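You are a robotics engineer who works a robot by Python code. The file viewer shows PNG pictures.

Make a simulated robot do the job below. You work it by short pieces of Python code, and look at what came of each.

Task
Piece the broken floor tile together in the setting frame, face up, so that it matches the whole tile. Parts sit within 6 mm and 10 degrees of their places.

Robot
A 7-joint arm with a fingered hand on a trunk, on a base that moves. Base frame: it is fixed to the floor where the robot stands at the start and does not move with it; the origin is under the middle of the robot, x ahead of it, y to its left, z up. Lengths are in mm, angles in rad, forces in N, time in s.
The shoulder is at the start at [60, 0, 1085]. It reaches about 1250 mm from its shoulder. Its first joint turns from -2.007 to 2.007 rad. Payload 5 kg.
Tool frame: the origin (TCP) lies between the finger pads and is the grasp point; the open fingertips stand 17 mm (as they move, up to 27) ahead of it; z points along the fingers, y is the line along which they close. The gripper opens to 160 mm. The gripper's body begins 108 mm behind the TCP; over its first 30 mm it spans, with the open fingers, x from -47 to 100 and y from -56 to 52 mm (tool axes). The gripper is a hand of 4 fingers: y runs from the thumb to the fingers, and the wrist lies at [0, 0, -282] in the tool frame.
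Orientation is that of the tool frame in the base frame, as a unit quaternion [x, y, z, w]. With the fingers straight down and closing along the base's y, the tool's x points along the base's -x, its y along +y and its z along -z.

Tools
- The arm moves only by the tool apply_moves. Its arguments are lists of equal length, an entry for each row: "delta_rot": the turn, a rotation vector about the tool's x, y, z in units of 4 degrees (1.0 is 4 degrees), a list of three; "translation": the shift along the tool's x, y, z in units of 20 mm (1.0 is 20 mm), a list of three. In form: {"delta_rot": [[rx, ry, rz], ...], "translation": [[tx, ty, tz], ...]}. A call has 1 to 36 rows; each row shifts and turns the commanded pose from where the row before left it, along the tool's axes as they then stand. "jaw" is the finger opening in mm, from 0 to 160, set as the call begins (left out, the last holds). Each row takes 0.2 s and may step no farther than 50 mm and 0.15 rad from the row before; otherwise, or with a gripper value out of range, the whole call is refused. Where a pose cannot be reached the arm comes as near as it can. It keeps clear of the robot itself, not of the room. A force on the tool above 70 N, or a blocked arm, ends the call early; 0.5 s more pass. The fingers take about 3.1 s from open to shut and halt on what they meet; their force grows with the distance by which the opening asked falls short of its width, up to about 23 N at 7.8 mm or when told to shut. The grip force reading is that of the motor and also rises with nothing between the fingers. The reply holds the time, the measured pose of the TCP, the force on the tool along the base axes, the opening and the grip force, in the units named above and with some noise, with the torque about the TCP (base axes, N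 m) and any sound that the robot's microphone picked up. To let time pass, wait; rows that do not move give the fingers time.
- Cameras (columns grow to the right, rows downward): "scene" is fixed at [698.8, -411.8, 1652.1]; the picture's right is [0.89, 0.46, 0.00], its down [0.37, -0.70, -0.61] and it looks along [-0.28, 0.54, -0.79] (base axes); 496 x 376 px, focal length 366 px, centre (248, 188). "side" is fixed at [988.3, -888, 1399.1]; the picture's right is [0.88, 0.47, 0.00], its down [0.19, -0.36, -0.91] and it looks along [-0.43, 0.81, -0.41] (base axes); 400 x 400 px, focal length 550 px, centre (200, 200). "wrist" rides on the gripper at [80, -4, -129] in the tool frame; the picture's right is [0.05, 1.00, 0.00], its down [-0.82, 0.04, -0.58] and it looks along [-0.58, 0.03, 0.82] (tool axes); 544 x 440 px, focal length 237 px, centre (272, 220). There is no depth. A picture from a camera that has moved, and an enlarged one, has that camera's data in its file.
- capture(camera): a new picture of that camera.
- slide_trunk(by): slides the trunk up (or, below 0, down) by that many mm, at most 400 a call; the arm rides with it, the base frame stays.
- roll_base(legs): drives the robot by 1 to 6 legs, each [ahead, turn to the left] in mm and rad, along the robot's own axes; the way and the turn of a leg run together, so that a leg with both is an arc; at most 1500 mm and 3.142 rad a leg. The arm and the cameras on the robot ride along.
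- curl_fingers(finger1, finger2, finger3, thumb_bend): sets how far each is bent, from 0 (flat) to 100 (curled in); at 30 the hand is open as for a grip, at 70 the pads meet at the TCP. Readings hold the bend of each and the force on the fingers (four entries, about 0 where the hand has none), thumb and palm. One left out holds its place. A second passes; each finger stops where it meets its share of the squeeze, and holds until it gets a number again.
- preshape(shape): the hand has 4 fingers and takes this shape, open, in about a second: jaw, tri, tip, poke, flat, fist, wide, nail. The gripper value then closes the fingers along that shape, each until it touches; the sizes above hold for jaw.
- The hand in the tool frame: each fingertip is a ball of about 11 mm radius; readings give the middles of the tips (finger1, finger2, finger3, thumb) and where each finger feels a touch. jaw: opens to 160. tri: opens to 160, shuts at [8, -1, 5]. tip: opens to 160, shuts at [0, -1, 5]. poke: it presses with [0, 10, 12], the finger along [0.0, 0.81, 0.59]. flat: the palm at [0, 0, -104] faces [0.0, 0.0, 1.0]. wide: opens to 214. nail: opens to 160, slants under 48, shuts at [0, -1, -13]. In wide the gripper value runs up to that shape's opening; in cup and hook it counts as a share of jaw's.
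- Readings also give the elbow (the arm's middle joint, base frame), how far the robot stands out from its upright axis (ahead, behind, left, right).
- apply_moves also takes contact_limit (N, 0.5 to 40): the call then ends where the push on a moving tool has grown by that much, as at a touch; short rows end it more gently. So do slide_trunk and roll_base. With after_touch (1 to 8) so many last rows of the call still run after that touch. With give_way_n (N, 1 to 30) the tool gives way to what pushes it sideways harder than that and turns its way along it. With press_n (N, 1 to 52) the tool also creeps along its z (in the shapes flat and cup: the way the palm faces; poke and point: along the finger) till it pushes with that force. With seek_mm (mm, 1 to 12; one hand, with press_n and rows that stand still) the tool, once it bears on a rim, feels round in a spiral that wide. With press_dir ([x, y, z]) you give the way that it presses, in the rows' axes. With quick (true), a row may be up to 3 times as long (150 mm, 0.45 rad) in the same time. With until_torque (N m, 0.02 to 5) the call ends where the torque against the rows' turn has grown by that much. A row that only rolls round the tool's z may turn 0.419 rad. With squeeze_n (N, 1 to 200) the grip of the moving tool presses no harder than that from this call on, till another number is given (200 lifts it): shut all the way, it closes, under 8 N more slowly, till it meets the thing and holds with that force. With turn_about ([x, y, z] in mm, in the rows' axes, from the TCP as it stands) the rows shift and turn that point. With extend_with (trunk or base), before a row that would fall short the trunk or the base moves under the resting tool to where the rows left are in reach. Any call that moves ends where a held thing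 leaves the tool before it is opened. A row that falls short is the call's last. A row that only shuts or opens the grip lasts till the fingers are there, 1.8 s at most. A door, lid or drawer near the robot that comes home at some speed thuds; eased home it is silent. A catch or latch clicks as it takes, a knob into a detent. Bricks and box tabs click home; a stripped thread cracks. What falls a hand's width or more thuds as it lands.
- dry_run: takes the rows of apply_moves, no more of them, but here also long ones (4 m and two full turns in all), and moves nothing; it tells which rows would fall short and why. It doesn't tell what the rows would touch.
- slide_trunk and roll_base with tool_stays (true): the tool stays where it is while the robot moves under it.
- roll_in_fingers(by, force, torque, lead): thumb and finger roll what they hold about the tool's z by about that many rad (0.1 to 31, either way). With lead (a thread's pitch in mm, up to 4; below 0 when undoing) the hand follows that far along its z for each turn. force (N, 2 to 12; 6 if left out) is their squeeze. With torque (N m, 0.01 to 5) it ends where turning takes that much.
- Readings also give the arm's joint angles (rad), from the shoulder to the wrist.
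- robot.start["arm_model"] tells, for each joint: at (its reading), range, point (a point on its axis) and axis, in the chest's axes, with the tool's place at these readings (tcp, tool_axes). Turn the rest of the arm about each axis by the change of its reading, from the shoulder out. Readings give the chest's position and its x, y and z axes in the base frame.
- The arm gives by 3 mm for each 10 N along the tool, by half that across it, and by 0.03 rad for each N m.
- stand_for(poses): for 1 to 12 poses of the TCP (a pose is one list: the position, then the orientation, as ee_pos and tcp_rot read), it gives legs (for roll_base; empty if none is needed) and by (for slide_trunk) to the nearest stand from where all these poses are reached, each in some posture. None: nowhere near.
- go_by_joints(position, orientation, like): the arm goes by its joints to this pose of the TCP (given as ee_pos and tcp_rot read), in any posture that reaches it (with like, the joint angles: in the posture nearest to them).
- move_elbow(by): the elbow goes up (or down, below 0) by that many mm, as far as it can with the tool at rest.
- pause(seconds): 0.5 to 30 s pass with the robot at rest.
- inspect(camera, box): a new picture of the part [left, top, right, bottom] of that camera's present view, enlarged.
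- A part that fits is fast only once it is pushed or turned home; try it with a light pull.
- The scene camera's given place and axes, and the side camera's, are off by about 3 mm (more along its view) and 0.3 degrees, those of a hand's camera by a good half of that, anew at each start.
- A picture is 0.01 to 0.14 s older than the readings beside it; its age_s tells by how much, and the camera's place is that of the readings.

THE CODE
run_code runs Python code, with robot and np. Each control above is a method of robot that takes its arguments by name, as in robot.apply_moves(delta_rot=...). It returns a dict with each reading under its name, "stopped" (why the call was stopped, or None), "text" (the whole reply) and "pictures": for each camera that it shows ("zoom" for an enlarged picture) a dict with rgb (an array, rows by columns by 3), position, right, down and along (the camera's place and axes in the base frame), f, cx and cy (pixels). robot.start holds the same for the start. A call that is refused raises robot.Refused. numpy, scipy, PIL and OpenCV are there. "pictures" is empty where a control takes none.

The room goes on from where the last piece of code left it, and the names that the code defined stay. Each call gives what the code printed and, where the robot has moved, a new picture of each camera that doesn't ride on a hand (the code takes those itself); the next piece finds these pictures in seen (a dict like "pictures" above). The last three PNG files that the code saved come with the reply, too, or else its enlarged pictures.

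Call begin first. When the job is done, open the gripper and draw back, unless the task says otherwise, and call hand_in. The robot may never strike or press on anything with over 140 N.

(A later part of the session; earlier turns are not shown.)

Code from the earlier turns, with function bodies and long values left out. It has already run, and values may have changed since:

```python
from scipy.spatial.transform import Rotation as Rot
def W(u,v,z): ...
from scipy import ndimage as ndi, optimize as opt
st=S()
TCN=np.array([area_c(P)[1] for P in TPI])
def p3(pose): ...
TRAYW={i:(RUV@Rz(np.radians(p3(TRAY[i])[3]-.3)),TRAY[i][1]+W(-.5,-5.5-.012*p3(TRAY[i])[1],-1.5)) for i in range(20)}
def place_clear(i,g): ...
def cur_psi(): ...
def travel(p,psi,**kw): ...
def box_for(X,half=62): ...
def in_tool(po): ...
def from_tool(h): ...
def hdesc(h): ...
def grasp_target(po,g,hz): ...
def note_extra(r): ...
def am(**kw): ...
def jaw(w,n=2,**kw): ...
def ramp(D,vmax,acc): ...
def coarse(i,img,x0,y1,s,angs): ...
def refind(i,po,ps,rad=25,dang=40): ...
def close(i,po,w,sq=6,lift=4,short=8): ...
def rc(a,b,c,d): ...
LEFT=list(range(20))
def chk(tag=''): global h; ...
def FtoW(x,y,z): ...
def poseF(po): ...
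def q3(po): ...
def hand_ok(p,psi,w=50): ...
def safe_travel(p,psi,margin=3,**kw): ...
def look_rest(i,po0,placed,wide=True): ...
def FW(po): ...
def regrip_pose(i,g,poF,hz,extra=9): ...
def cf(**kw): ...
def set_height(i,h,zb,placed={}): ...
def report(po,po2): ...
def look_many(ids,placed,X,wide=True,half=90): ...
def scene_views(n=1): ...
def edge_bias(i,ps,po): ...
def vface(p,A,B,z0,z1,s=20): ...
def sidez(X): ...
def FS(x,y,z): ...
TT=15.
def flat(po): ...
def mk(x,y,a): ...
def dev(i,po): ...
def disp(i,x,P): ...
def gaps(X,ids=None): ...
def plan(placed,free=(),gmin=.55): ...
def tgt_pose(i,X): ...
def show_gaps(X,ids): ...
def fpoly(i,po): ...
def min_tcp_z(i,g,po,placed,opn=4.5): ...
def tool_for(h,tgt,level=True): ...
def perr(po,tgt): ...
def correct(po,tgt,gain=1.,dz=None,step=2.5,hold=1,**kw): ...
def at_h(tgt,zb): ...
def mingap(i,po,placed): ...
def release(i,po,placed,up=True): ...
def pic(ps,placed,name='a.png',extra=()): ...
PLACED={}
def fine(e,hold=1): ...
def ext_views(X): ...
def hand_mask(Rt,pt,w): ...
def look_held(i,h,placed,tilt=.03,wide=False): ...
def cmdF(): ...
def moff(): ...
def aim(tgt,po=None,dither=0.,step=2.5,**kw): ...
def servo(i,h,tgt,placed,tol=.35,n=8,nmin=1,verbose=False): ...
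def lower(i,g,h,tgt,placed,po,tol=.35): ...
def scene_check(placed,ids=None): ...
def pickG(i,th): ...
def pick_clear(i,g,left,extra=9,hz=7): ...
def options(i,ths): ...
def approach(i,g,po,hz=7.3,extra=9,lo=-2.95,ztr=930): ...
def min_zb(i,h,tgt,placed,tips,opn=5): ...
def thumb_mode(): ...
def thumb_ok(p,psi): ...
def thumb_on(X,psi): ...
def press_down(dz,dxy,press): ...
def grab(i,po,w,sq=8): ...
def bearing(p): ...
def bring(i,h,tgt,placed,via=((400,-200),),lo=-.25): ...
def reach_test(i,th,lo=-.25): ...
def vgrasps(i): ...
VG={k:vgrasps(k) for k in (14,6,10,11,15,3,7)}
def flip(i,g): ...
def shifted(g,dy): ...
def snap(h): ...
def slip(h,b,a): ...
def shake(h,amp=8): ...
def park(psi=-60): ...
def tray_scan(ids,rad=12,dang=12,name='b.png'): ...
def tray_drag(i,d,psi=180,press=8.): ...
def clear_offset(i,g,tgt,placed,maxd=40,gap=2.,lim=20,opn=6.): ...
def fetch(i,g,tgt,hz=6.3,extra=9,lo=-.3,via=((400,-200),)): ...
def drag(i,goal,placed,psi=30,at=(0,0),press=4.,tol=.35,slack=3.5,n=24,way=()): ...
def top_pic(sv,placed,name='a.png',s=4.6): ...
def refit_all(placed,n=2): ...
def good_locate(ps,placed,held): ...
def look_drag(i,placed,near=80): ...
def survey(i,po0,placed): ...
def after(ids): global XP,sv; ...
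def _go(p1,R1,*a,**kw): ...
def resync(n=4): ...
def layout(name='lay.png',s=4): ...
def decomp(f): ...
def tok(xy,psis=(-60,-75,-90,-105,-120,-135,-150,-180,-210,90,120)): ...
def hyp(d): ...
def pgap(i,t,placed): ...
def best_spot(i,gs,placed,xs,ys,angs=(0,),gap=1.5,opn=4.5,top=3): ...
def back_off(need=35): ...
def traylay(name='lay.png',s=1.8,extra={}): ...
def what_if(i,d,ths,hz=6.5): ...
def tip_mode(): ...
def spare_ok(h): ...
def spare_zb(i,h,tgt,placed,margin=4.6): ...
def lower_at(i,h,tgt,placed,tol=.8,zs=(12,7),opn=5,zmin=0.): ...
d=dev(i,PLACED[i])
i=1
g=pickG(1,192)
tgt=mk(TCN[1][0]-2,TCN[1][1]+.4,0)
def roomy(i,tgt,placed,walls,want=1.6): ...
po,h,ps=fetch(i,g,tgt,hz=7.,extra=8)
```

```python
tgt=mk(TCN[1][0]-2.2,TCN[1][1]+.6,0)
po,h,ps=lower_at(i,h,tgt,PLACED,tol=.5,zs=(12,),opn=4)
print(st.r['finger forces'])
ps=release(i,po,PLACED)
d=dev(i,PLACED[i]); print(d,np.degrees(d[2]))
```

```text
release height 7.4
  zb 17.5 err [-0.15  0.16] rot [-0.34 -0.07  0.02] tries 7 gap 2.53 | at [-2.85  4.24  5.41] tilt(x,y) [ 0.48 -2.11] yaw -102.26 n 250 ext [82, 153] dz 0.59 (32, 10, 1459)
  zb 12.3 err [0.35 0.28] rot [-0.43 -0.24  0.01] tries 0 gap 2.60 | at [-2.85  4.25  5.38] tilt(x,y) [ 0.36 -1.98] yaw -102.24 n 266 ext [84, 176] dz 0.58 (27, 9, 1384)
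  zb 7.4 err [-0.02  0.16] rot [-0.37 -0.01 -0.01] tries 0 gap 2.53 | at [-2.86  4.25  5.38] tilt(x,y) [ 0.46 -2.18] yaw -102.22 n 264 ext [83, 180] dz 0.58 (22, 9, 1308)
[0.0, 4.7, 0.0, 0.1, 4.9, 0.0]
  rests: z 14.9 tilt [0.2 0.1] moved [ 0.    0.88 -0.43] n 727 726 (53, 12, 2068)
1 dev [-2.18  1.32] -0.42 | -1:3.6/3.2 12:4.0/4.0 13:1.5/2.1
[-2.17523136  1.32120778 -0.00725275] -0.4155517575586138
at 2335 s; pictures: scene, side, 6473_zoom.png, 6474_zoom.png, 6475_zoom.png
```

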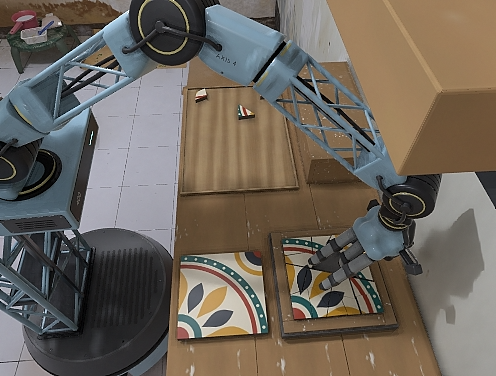

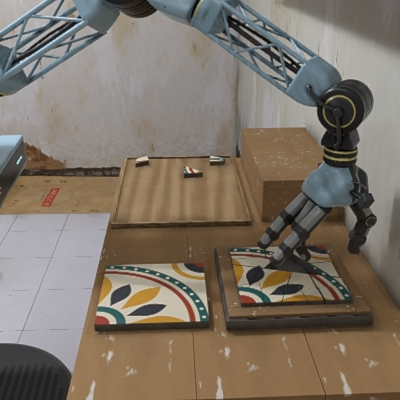

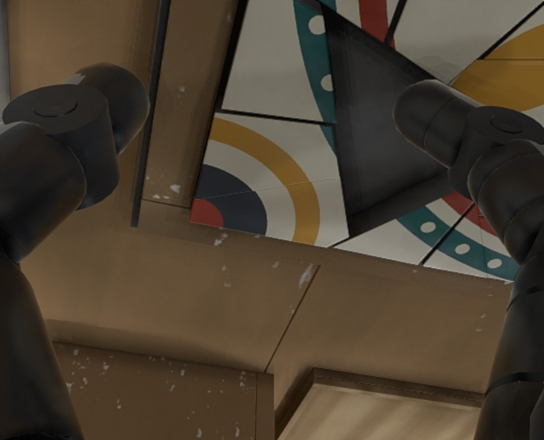

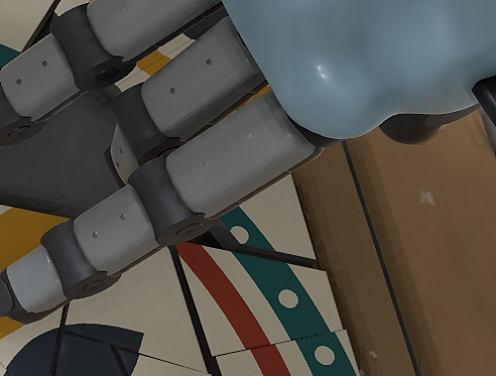

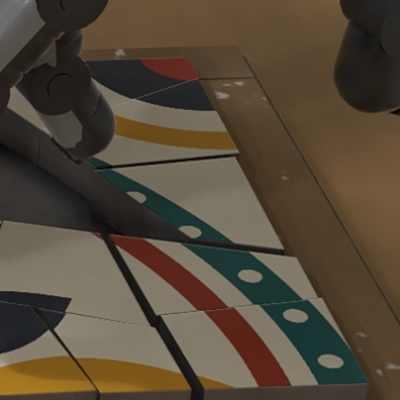

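```python
back_off()
ps=drag(1,TCN[1]+[1.0,2.2],PLACED,psi=-160)
after([6,3,0])
for k in (1,13,12,16): print(k,np.round(dev(k,PLACED[k]),3))
i=6
GS=list(VG[6])+[flip(6,g) for g in VG[6]]
for g in GS: print(round(np.degrees(g['th'])),round(g['ang']),round(g['com'],1),round(g['w']),pick_clear(6,g,LEFT,hz=6.5),'wall',round(place_clear(6,g)))
for g in GS: print(best_spot(6,[g],PLACED,range(-40,2,2),range(0,40,2),angs=(0,),gap=2,opn=4.5,top=3))
```

```text
drag 1: steps 4 left [0.04 0.59] lag [2.1 3. ] F 3.1 n 521
  rests: z 15.0 tilt [0.2 0.1] moved [-0.11 -0.05  0.05] n 615 616 (0, 13, 2398)
1 dev [0.85 1.56] -0.4 | -1:0.6/0.2 12:5.1/5.1 13:1.6/2.3
  refit 19 [-0.03 -0.    0.27] 313 0.1
6 dev [ 0.95 -1.22] 0.08 | 11:2.4/2.4 12:2.4/2.6 17:1.9/2.7 1:2.2/2.5 13:2.3/2.2 0:2.5/2.5 3:3.4/3.4
3 dev [-0.23  0.72] 0.06 | 8:3.3/2.0 16:2.0/2.0 13:2.3/2.3 6:3.4/3.4 0:2.5/2.5
0 dev [-0.35 -0.64] 0.08 | 11:2.6/2.6 8:4.3/4.0 15:2.5/2.8 6:2.5/2.5 3:2.5/2.5
1 [ 0.772  1.692 -0.007]
13 [0.331 2.268 0.007]
12 [ 0.012 -2.33  -0.006]
16 [0.454 1.123 0.001]
258 6 0.4 47 [48.0, 98.1, 44.0] wall 57
9 20 0.1 59 [85.0, 65.5, 53.9] wall 37
139 13 0.6 65 [74.0, 73.2, 71.4] wall 74
438 7 0.3 47 [47.2, 96.4, 85.0] wall 98
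189 21 0.4 59 [86.4, 68.9, 9.1] wall 76
319 13 0.4 65 [75.8, 76.6, 99.0] wall 30
[(33.6, -2.9, -28, 20, 0, 258, 6), (33.9, -4.5, -26, 20, 0, 258, 6), (34.0, -9.1, -24, 14, 0, 258, 6)]
[(34.0, -5.8, -12, 16, 0, 9, 20), (34.0, -4.9, -10, 14, 0, 9, 20), (34.0, -4.0, -10, 16, 0, 9, 20)]
[(33.2, -6.1, -24, 20, 0, 139, 13), (33.3, -8.9, -22, 18, 0, 139, 13), (33.5, -7.7, -22, 20, 0, 139, 13)]
[(33.7, -2.4, -24, 26, 0, 438, 7), (34.0, -7.7, -18, 24, 0, 438, 7), (34.0, -6.8, -18, 26, 0, 438, 7)]
[(34.0, -6.6, -28, 14, 0, 189, 21), (34.0, -6.0, -28, 12, 0, 189, 21), (34.0, -5.5, -30, 12, 0, 189, 21)]
[(32.1, -10.9, -18, 14, 0, 319, 13), (32.6, -10.3, -16, 14, 0, 319, 13), (33.0, -11.2, -18, 16, 0, 319, 13)]
at 2366 s; pictures: scene, side, top.png
```

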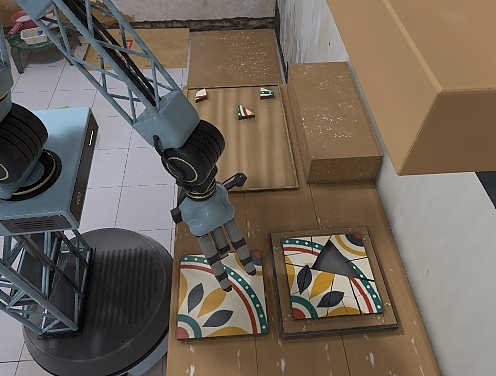

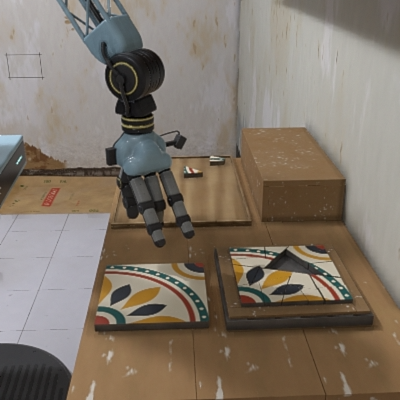

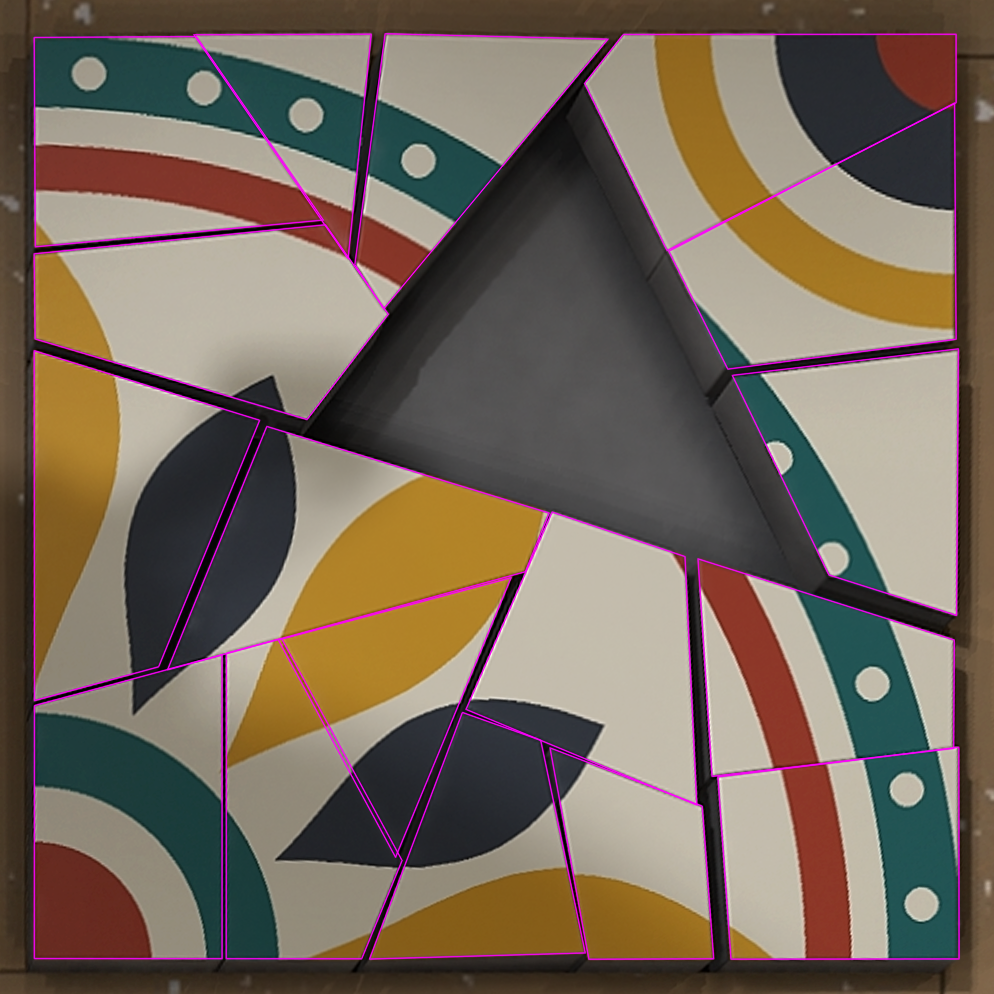

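```python
i=6; g=VG[6][0]; print(np.degrees(g['th']))
tgt=mk(TCN[6][0]-22,TCN[6][1]+15,0); print(pgap(i,tgt,PLACED),min_tcp_z(i,g,tgt,PLACED))
po,im=approach(i,g,TRAYW[i],hz=7.2,extra=9)
h=grab(i,po,g['w']); h=shake(h,5)
```

```text
258.0
10.688582976541454 34.25801828922244
refind 6 0.94 [ 1.2 -3.1  0.3  0.3] 394
ready 6 at [1.45 8.35 7.6 ] tilt(x,y) [-0.28  0.14] yaw -167.80 420 err [-0.27  0.48 -0.41] [0.0, 0.0, 0.1, 0.0, 0.1, 0.0]
 held at [ 1.49 10.15  7.56] tilt(x,y) [-0.57 -0.02] yaw -167.89 [0.0, 4.7, 0.0, 0.1, 5.1, 0.0] [6.0, 59.0, 6.0, 61.0] 60.5
 lifted at [ 1.46 10.41  7.88] tilt(x,y) [-1.05 -0.64] yaw -167.91 391 [0.1, 4.6, 0.0, 0.1, 4.5, 0.1]
 slip in shake 0.01 [0.1, 4.6, 0.1, 0.0, 4.6, 0.0]
at 2381 s; pictures: scene, side, 6579_zoom.png, 6580_zoom.png, 6585_zoom.png
```

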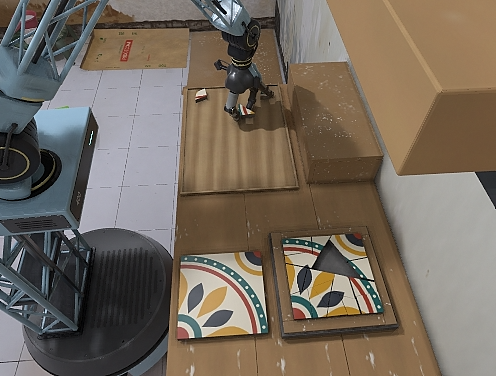

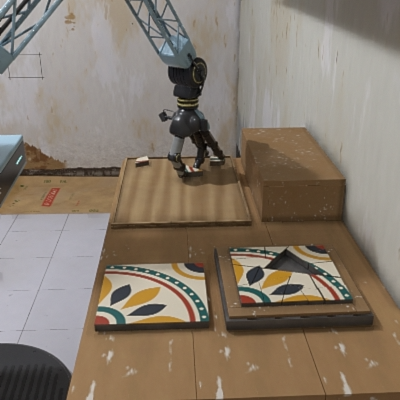

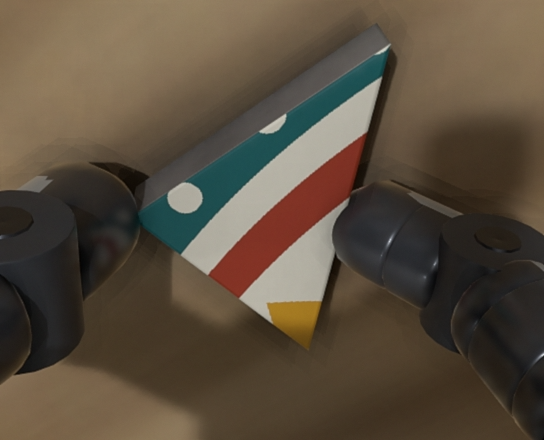

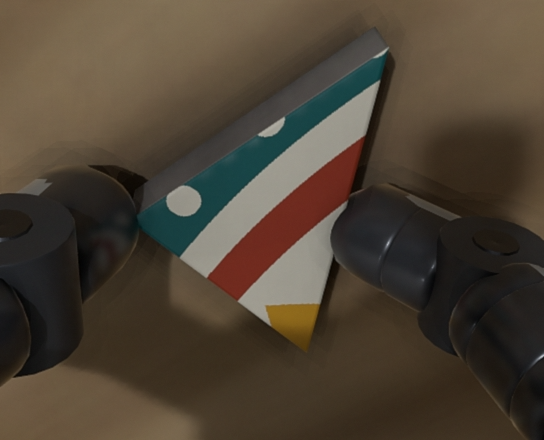

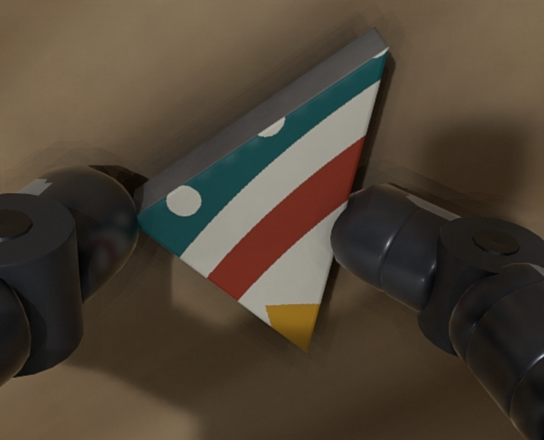

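```python
LEFT.remove(i)
po,h,ps=bring(i,h,tgt,PLACED,lo=-.3,via=((390,150,0),(400,-200)))
print(dev(i,po),spare_zb(i,h,tgt,PLACED))
out=[]
for dx in range(-30,-10,2):
    for dy in range(8,28,2):
        t=mk(TCN[6][0]+dx,TCN[6][1]+dy,0); gp=pgap(i,t,PLACED)
        if gp>4: out.append((round(min_zb(i,h,t,PLACED,st.r['fingertips'],4),1),-round(gp,1),dx,dy))
print(sorted(out)[:10])
```

```text
zb 18.7 err [0.41 0.16] rot [-0.29  0.07  0.02] tries 2 gap 9.00 | at [ 2.38 10.15  6.45] tilt(x,y) [-0.23 -0.59] yaw -167.67 n 389 ext [45, 61] dz 0.82 (0, 11, 1923)
[-22.40965685  14.84406127  -0.00032613] 0
[(np.float64(13.0), np.float64(-5.7), -26, 18), (np.float64(13.1), np.float64(-4.1), -28, 18), (np.float64(13.2), np.float64(-9.1), -24, 14), (np.float64(13.2), np.float64(-8.2), -26, 14), (np.float64(13.2), np.float64(-7.2), -24, 12), (np.float64(13.2), np.float64(-6.9), -26, 16), (np.float64(13.2), np.float64(-6.6), -28, 14), (np.float64(13.2), np.float64(-6.6), -26, 12), (np.float64(13.2), np.float64(-6.0), -28, 12), (np.float64(13.2), np.float64(-5.9), -22, 10)]
at 2402 s; pictures: scene, side, 6616_zoom.png, 6617_zoom.png, 6618_zoom.png
```

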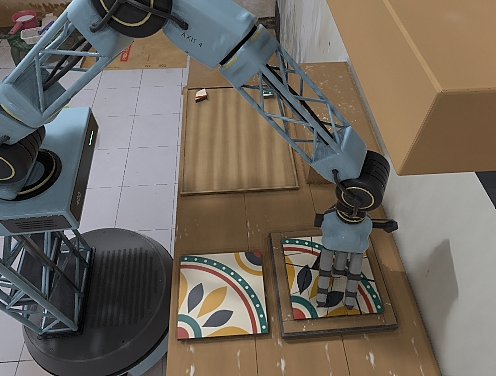

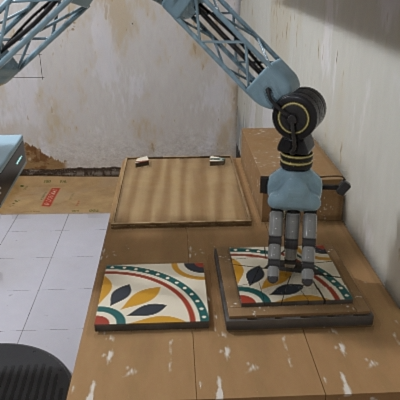

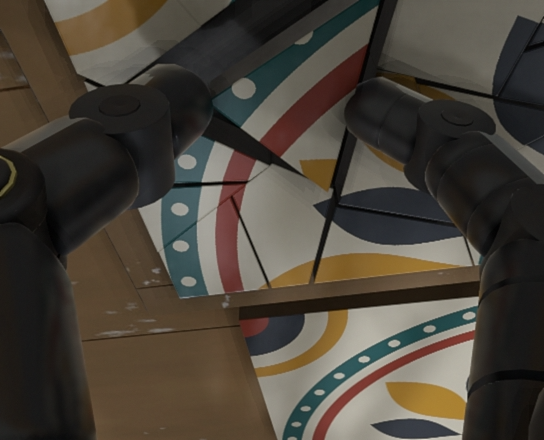

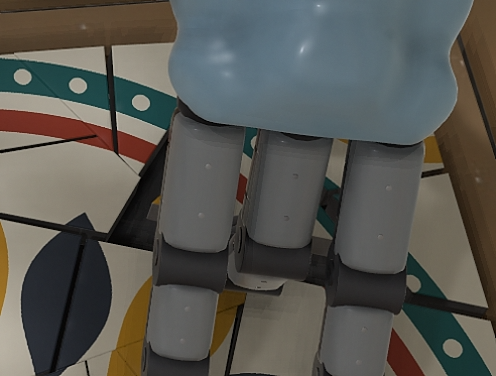

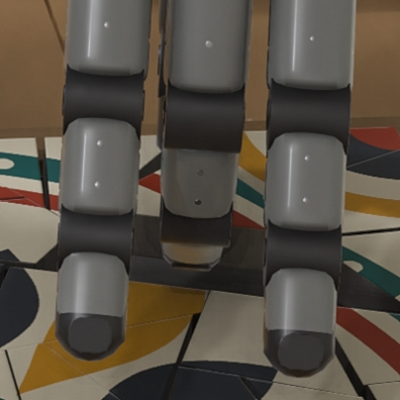

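```python
tgt=mk(TCN[6][0]-23.5,TCN[6][1]+14,0)
po,h,ps=lower_at(i,h,tgt,PLACED,tol=.8,zs=(),opn=4)
print(st.r['finger forces'])
ps=release(i,po,PLACED)
d=dev(i,PLACED[i]); print(d,np.degrees(d[2])); print([k for k in st.r.keys()], st.r.get('sound'))
```

```text
release height 13.2
  zb 17.2 err [-0.35 -0.29] rot [ 0.21 -0.16  0.04] tries 1 gap 9.00 | at [ 2.37 10.16  6.53] tilt(x,y) [-0.43 -0.45] yaw -167.72 n 388 ext [53, 67] dz 0.79 (0, 11, 1921)
  zb 13.3 err [0.05 0.15] rot [-0.13 -0.03  0.06] tries 1 gap 9.00 | at [ 2.47 10.15  6.34] tilt(x,y) [-0.35 -0.84] yaw -167.72 n 389 ext [33, 73] dz 1.06 (0, 11, 1843)
[0.0, 4.7, 0.0, 0.0, 4.5, 0.1]
  rests: z 15.0 tilt [ 0. -0.] moved [ 0.16  1.32 -0.69] n 585 584 (0, 13, 2806)
6 dev [-23.39  15.17] -0.75 | 11:11.4/11.1 12:10.6/10.4 17:10.7/11.0 1:17.3/17.0 13:16.7/16.4
[-23.39405073  15.16612711  -0.01312512] -0.7520137311089201
['stopped', 'text', 'time_s', 'ee_pos', 'tcp_rot', 'force', 'wrist_torque', 'opening', 'gripper_force', 'shape', 'bend', 'finger forces', 'fingertips', 'joint angles', 'elbow', "joints allow a turn about the tool's z of", 'trunk travel left (down, up)', 'robot x, y, heading', 'stands out', 'chest position', 'chest axes', 'pictures'] None
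at 2408 s; pictures: scene, side, 6653_zoom.png, 6654_zoom.png, 6655_zoom.png
```

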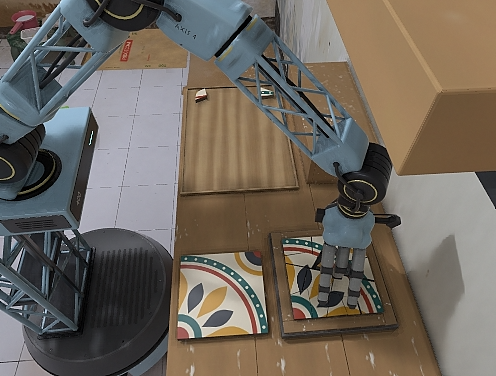

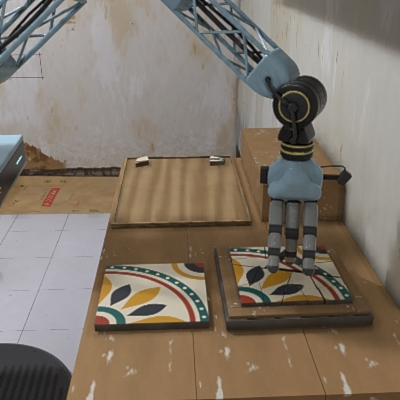

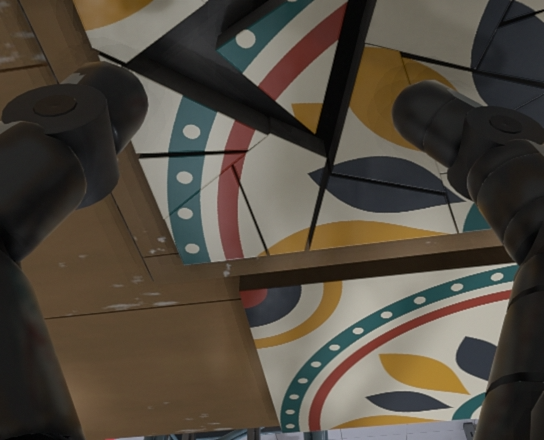

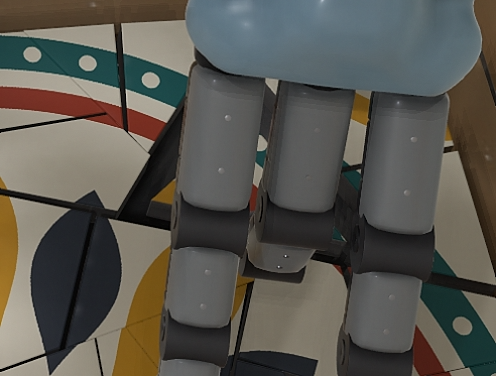

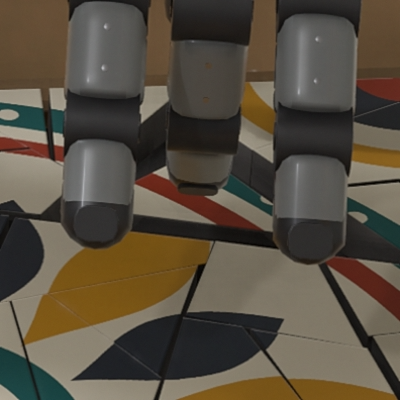

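```python
a=dev(6,PLACED[6])[2]
for d in ((2,-2),(3,-3),(3.5,-3.3),(4,-3.8),(4.5,-4.2)): print(d,round(pgap(6,mk(*(TCN[6]+d),a),PLACED),2))
back_off()
ps=drag(6,TCN[6]+[3.7,-3.5],PLACED,psi=-130,way=[TCN[6]+[-3,2]])
after([3,0])
for k in PLACED: print(k,np.round(dev(k,PLACED[k]),2))
```

```text
(2, -2) 1.25
(3, -3) 0.81
(3.5, -3.3) 0.49
(4, -3.8) 0.27
(4.5, -4.2) 0.0
  drag 6: steps 9 left [ 0.29 -0.06] lag [ 2.3 -1.6] F 4.2 n 408
  rests: z 15.1 tilt [-0.   0.2] moved [-0.13  0.08  0.04] n 709 708 (0, 9, 2521)
6 dev [ 3.29 -3.36] 1.78 | 11:-0.1/0.4 12:1.4/2.4 17:0.0/1.7 1:-0.2/1.6 13:1.4/1.8
  refit 11 [ 0.02 -0.14 -0.36] 1065 0.1
3 dev [-0.15  0.55] 0.02 | 8:3.4/2.2 16:2.0/2.0 13:2.3/2.2 6:5.6/6.1 0:2.5/2.5
0 dev [-0.33 -0.78] 0.01 | 11:2.6/2.7 8:4.4/4.1 15:2.6/2.9 6:5.2/6.5 3:2.5/2.5
9 [-1.41 -1.03 -0.  ]
4 [-1.12 -1.   -0.  ]
2 [-1.14 -1.13  0.  ]
14 [-3.27 -1.78 -0.  ]
11 [-0.66 -2.19 -0.  ]
15 [-1.03  0.62  0.01]
18 [-1.03  0.59  0.01]
10 [-3.11  1.12  0.  ]
8 [-1.89  0.91 -0.02]
16 [0.46 1.12 0.  ]
13 [0.29 2.27 0.01]
5 [ 1.07 -1.09  0.  ]
7 [-1.64 -0.37  0.03]
19 [-1.55 -1.1   0.  ]
17 [-1.94 -1.71 -0.02]
12 [ 0.01 -2.32 -0.01]
1 [ 0.79  1.69 -0.01]
6 [ 3.24 -3.33  0.03]
at 2444 s; pictures: scene, side, top.png
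```

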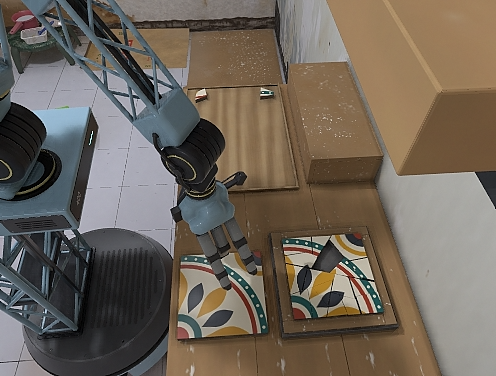

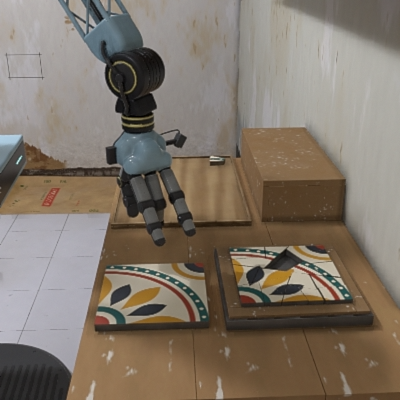

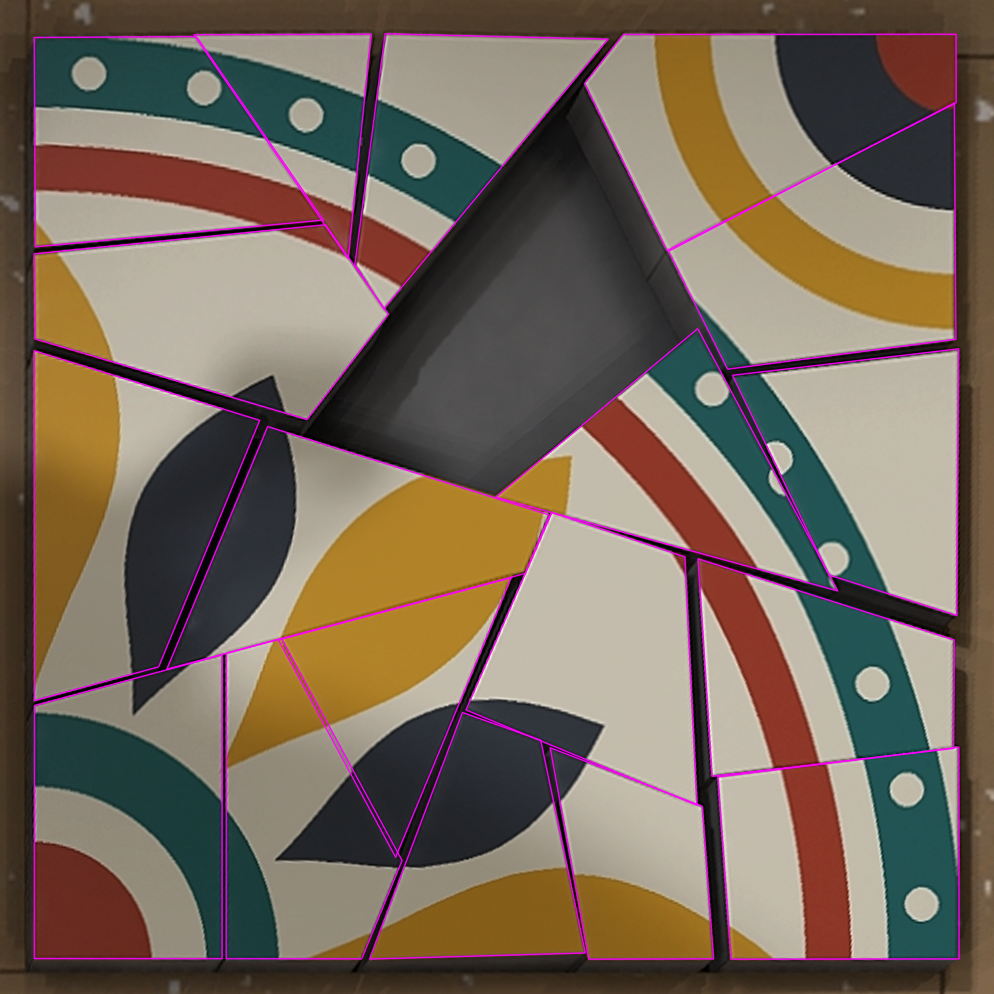

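```python
what_if(3,(-95,-45),[135,315]); what_if(0,(25,-45),[69,249])
travel(W(400,-100,930),np.radians(20),step=40,acc=12)
travel(W(400,150,930),np.radians(180),step=40,acc=12)
tray_drag(3,(-95,-45),psi=180)
print(np.round(p3(TRAYW[3]),1)); options(3,[135,315])
```

```text
3 (-95, -45) 135 [99.0, 73.7, 73.3]
3 (-95, -45) 315 [99.0, 73.6, 23.6]
0 (25, -45) 69 [99.0, 40.1, 99.0]
0 (25, -45) 249 [99.0, 43.3, 99.0]
refind 3 0.89 [-1.4 -2.1  3.9  0.1] 327
 pressed [0.0, 0.0, 0.0, 0.0, 8.1, 0.0] [None, None, None, [0.0, -109.3, 4.5]]
refind 3 0.91 [-3.4 -0.9  0.5 -1.6] 316
[426.1 289.1 824.9  29.1  -0.    0.1]
3 th135 ang7 com0.1 w46 psi164 [99.0, 72.3, 71.1] wall 99 tcp z 34.3
3 th315 ang7 com0.1 w46 psi-16 [99.0, 72.2, 21.0] wall 63 tcp z 34.3
at 2484 s; pictures: scene, side, 6787_zoom.png, 6808_zoom.png
```

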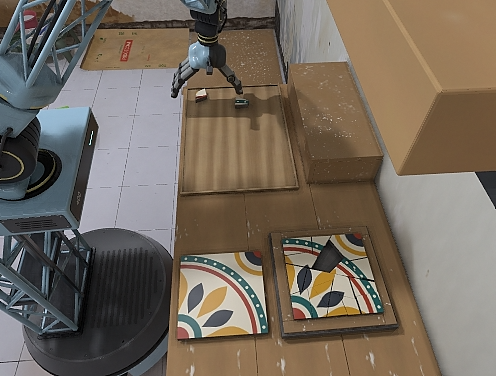

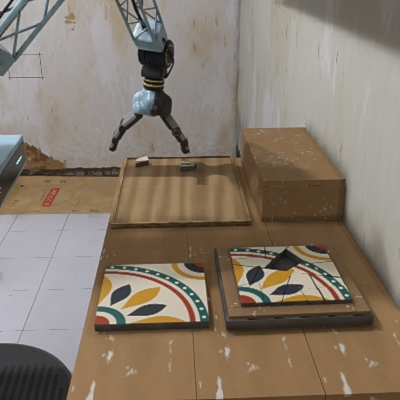

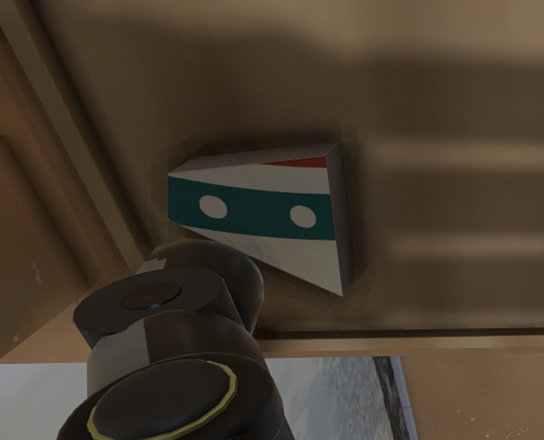

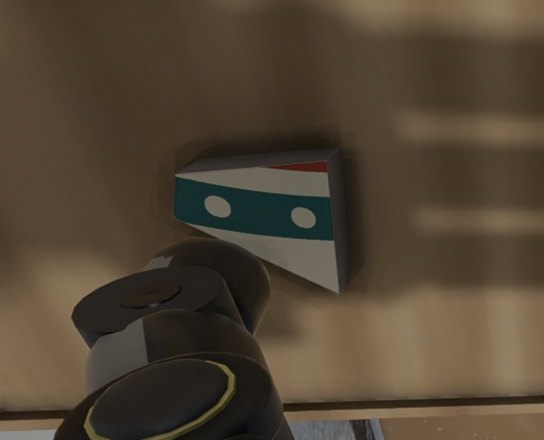

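```python
tray_drag(0,(25,-50),psi=90)
print(np.round(p3(TRAYW[0]),1)); options(0,[69,249,135,315]); options(3,[135,315])
tip_mode()
def centre_in(i,placed,x0):
    f=lambda x:-pgap(i,mk(TCN[i][0]+x[0],TCN[i][1]+x[1],x[2]/40),placed)
    r=opt.minimize(f,np.array(x0,float),method='Nelder-Mead',options=dict(xatol=.02,fatol=.01,initial_simplex=np.array(x0,float)+np.r_[np.zeros((1,3)),np.eye(3)*1.5]))
    return r.x[:2],np.degrees(r.x[2]/40),-r.fun
print(centre_in(3,PLACED,[-1,-2,0]))
for d in ((-1,-2),(-1.5,-3),(-2,-4),(-3,-5),(-4,-6)): print(d,round(pgap(3,mk(*(TCN[3]+d),0),PLACED),2))
```

```text
refind 0 0.79 [ 0.1 -3.1  2.6 -0.3] 218
 pressed [0.0, 0.1, 0.0, 0.0, 7.2, 0.1] [None, None, None, [-0.7, -109.0, 4.7]]
refind 0 0.91 [0.8 0.2 1.7 2. ] 263
[ 311.3  291.8  824.8 -130.2   -0.     0. ]
0 th69 ang5 com0.6 w37 psi-61 [63.4, 42.7, 99.0] wall 99 tcp z 34.3
0 th249 ang4 com0.5 w37 psi119 [62.9, 43.5, 99.0] wall 99 tcp z 34.0
0 th135 ang7 com0.1 w37 psi5 [43.3, 23.4, 99.0] wall 99 tcp z 34.3
0 th315 ang7 com0.1 w37 psi-175 [43.2, 27.3, 99.0] wall 89 tcp z 34.3
3 th135 ang7 com0.1 w46 psi164 [44.0, 72.3, 71.1] wall 99 tcp z 34.3
3 th315 ang7 com0.1 w46 psi-16 [44.1, 72.2, 21.0] wall 63 tcp z 34.3
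(array([-1.42219787, -2.51390856]), np.float64(-1.3804830595410496), np.float64(3.78608614011653))
(-1, -2) 3.15
(-1.5, -3) 3.4
(-2, -4) 3.25
(-3, -5) 3.12
(-4, -6) 3.0
at 2512 s; pictures: scene, side, 6815_zoom.png, 6830_zoom.png
```

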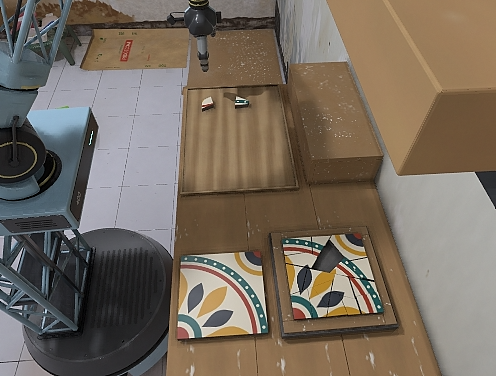

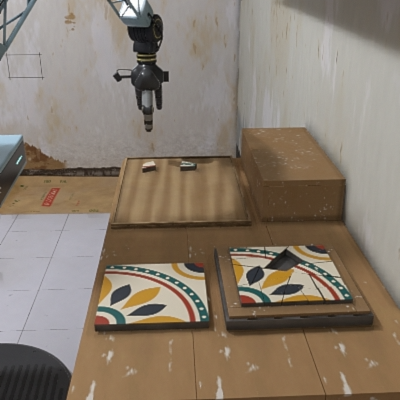

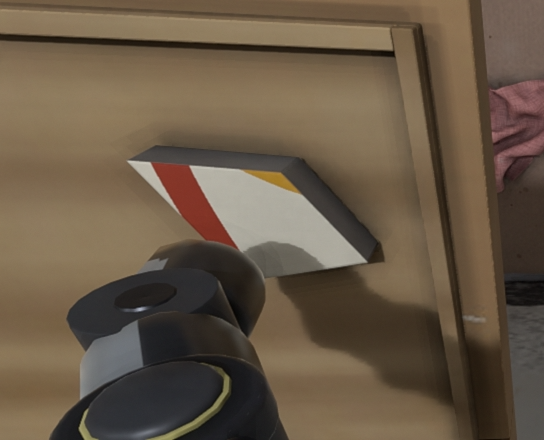

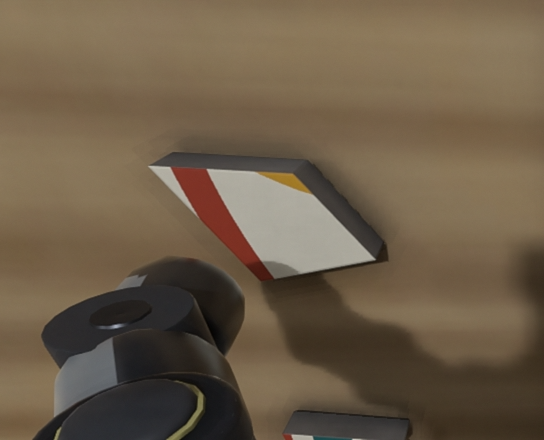

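```python
i=3; g=pickG(3,135)
tgt=mk(TCN[3][0]-1.4,TCN[3][1]-2.5,np.radians(-1.4))
po,im=approach(i,g,TRAYW[i],hz=8.2,extra=9)
h=grab(i,po,g['w']); h=shake(h,5)
LEFT.remove(i)
po,h,ps=bring(i,h,tgt,PLACED,lo=-.3,via=((390,150,0),(400,-200)))
print(dev(i,po),min_zb(i,h,tgt,PLACED,st.r['fingertips'],4),spare_zb(i,h,tgt,PLACED),np.degrees(cur_psi()))
```

```text
refind 3 0.85 [ 1.   0.4 -1.6  0.4] 336
ready 3 at [-1.39  3.27  8.4 ] tilt(x,y) [ 0.24 -0.07] yaw -45.18 326 err [ 0.71  0.08 -0.19] [0.0, 0.0, 0.0, 0.0, 0.0, 0.0]
 held at [-1.55  7.64  8.13] tilt(x,y) [ 0.03 -2.3 ] yaw -44.92 [0.0, 5.8, 0.1, 0.0, 6.3, 0.0] [7.0, 58.0, 6.0, 61.0] 61.0
 lifted at [-1.56  8.04  8.52] tilt(x,y) [ 0.45 -3.42] yaw -44.95 274 [0.1, 5.2, 0.0, 0.0, 5.3, 0.0]
 slip in shake 0.01 [0.0, 5.1, 0.0, 0.0, 5.5, 0.0]
  zb 18.7 err [0.37 0.16] rot [0.16 0.02 0.06] tries 3 gap 3.55 | at [-1.7   8.12  8.76] tilt(x,y) [ 0.81 -4.26] yaw -45.00 n 254 ext [29, 226] dz 0.13 (0, 10, 1829)
[-1.76767545 -2.66409625 -0.02555987] 14.955385238284512 0 133.95917336357087
at 2542 s; pictures: scene, side, 6894_zoom.png, 6895_zoom.png, 6896_zoom.png
```

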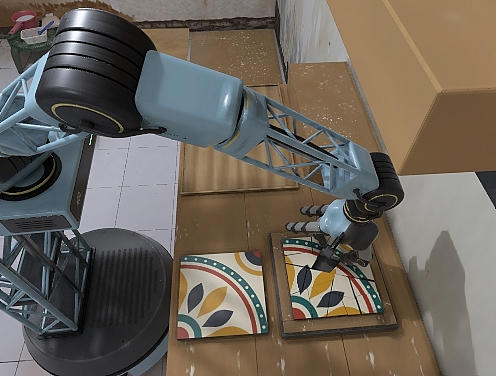

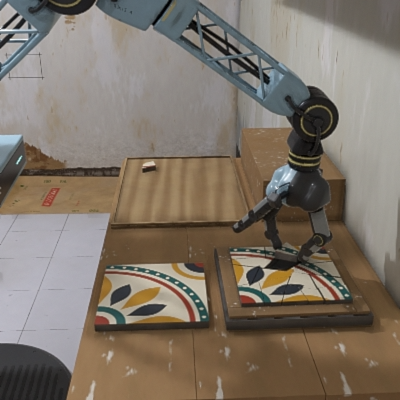

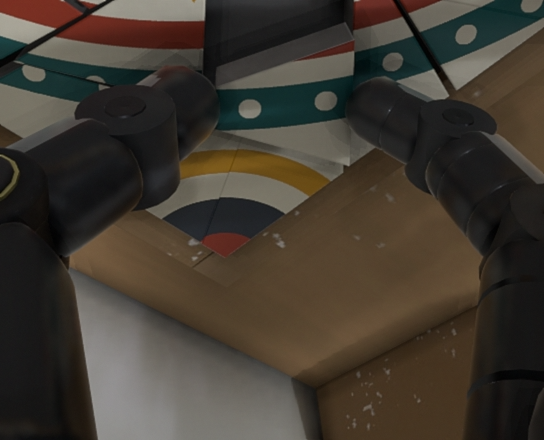

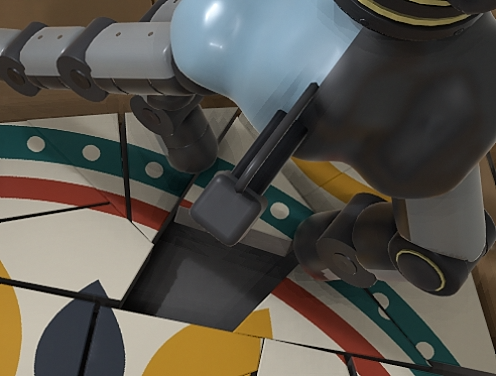

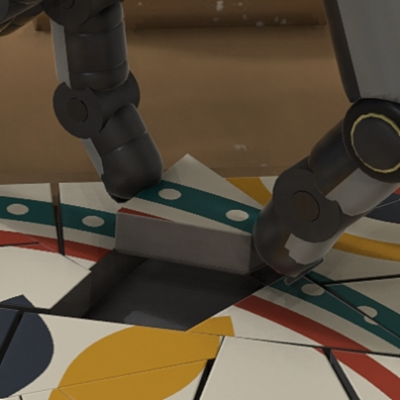

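```python
def level_hand_tgt(h,tgt,frac=1.):
    Rt=tgt[0]@h[0].T; z=Rt[:,2]; ax=np.cross(z,[0,0,-1.]); Rf=Rot.from_rotvec(ax*frac).as_matrix()
    R=Rf@tgt[0]; n=R[:,2]
    return (R,tgt[1]+np.r_[7.5*n[:2],0])
decomp(at_h); decomp(perr)
t2=level_hand_tgt(h,tgt,.85)
print(t2, min_zb(i,h,t2,PLACED,st.r['fingertips'],4), spare_zb(i,h,t2,PLACED))
po,h,ps=servo(i,h,at_h(t2,TT+4),PLACED,tol=.5,n=6,nmin=2)
```

```text
at_h (tgt, zb) 
34: tgt 0 [] np .r_ tgt 1 [] None 2 slice zb TT + tuple:2 [] tuple:2 return_value
perr (po, tgt) 
28: tgt 1 [] po 1 [] - Rot .from_matrix tgt 0 [] po 0 [] .T @ call1 .as_rotvec call0 tuple:2 return_value
(array([[ 0.9990706 ,  0.02535857, -0.03485498],
       [-0.02345532,  0.99826707,  0.05396947],
       [ 0.03616317, -0.05310178,  0.99793408]]), array([114.24567424, 152.9867279 ,  15.        ])) 12.058060970618632 0
  zb 18.2 err [-0.09 -0.06] rot [ 0.13 -0.05  0.1 ] tries 5 gap 3.31 | at [-1.75  8.14  8.87] tilt(x,y) [ 0.64 -4.29] yaw -45.02 n 268 ext [78, 234] dz 0.15 (0, 11, 1873)
at 2545 s; pictures: scene, side, 6936_zoom.png, 6937_zoom.png, 6938_zoom.png
```

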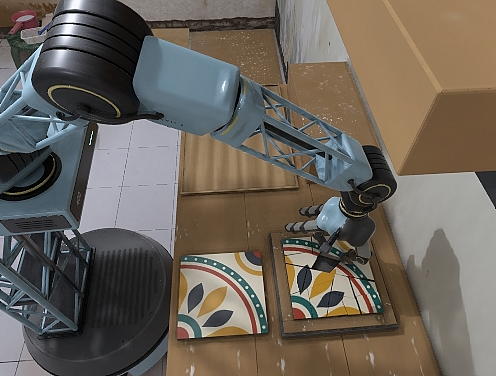

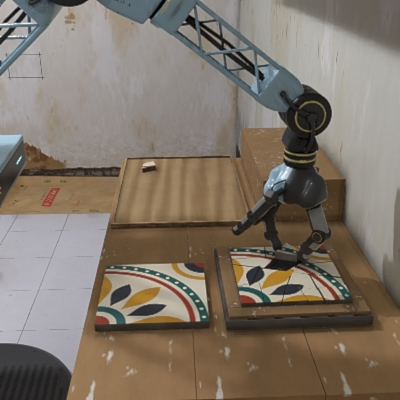

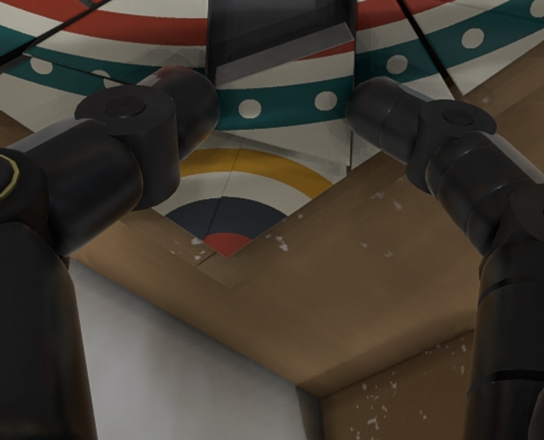

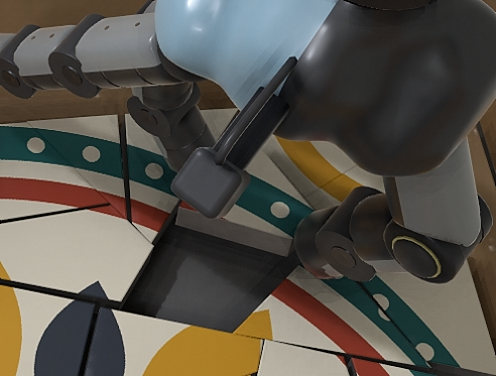

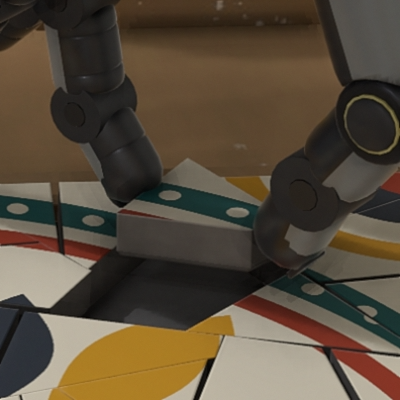

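```python
ze=min_zb(i,h,t2,PLACED,st.r['fingertips'],4)-.3
aim(at_h(t2,14.5),step=1.5,contact_limit=6)
po,h,ps=servo(i,h,at_h(t2,14.5),PLACED,tol=.6,n=4)
aim(at_h(t2,ze),step=1.5,contact_limit=6)
po,h,ps=servo(i,h,at_h(t2,ze),PLACED,tol=.6,n=4)
print(ze,st.r['finger forces'],st.r['force'],pgap(i,flat(po),PLACED))
```

```text
zb 14.2 err [-0.14 -0.09] rot [ 0.1  -0.05  0.03] tries 0 gap 3.35 | at [-1.91  8.17  9.12] tilt(x,y) [ 0.61 -4.28] yaw -44.95 n 275 ext [79, 212] dz -0.2 (0, 10, 1844)
  zb 11.9 err [0.64 0.19] rot [ 0.22 -0.14  0.04] tries 3 gap 2.91 | at [-1.77  8.15  8.91] tilt(x,y) [ 0.77 -4.3 ] yaw -44.96 n 282 ext [82, 186] dz 0.02 (0, 10, 1827)
11.663030789054856 [0.1, 4.6, 0.1, 0.1, 4.9, 0.0] [0.0, 0.3, 0.5] 2.9674288573312237
at 2548 s; pictures: scene, side, 6972_zoom.png, 6973_zoom.png, 6974_zoom.png
```

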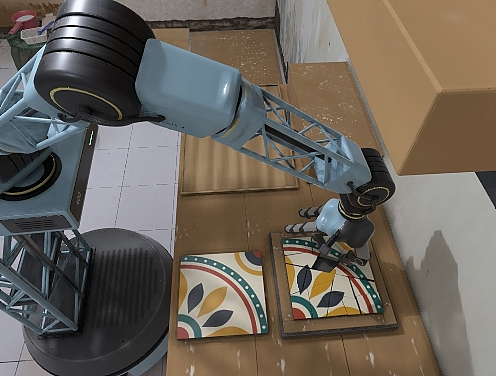

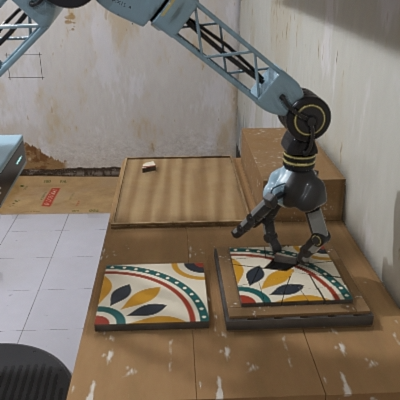

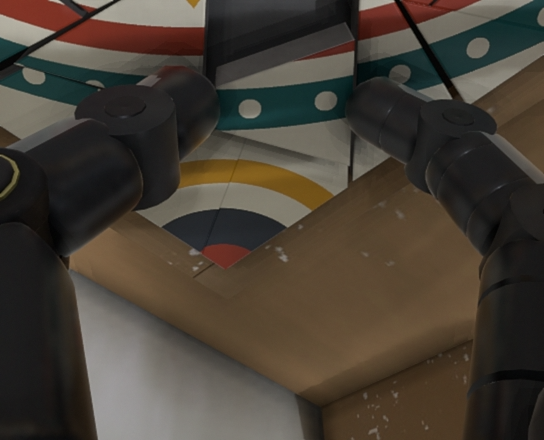

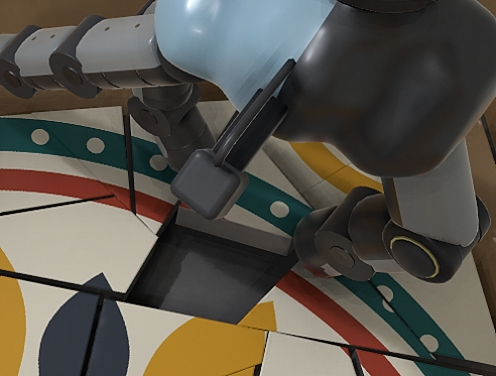

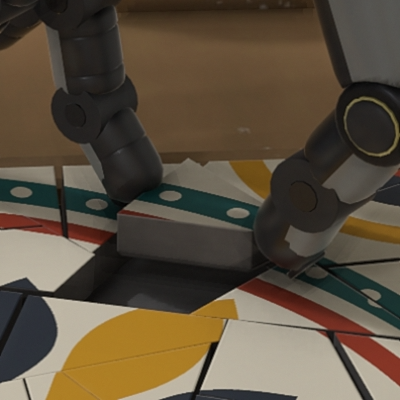

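```python
ps=release(i,flat(po),PLACED)
d=dev(i,PLACED[i]); print(d,np.degrees(d[2]))
```

```text
rests: z 15.1 tilt [ 0.3 -0.1] moved [ 0.84 -0.    0.31] n 948 952 (0, 16, 2604)
3 dev [-1.46 -2.29] -1.12 | 8:3.7/3.5 16:4.7/3.8 13:5.2/4.9 6:3.9/4.7
[-1.45582627 -2.28515919 -0.01962509] -1.1244350514687969
at 2552 s; pictures: scene, side, 6982_zoom.png, 6983_zoom.png, 6984_zoom.png
```

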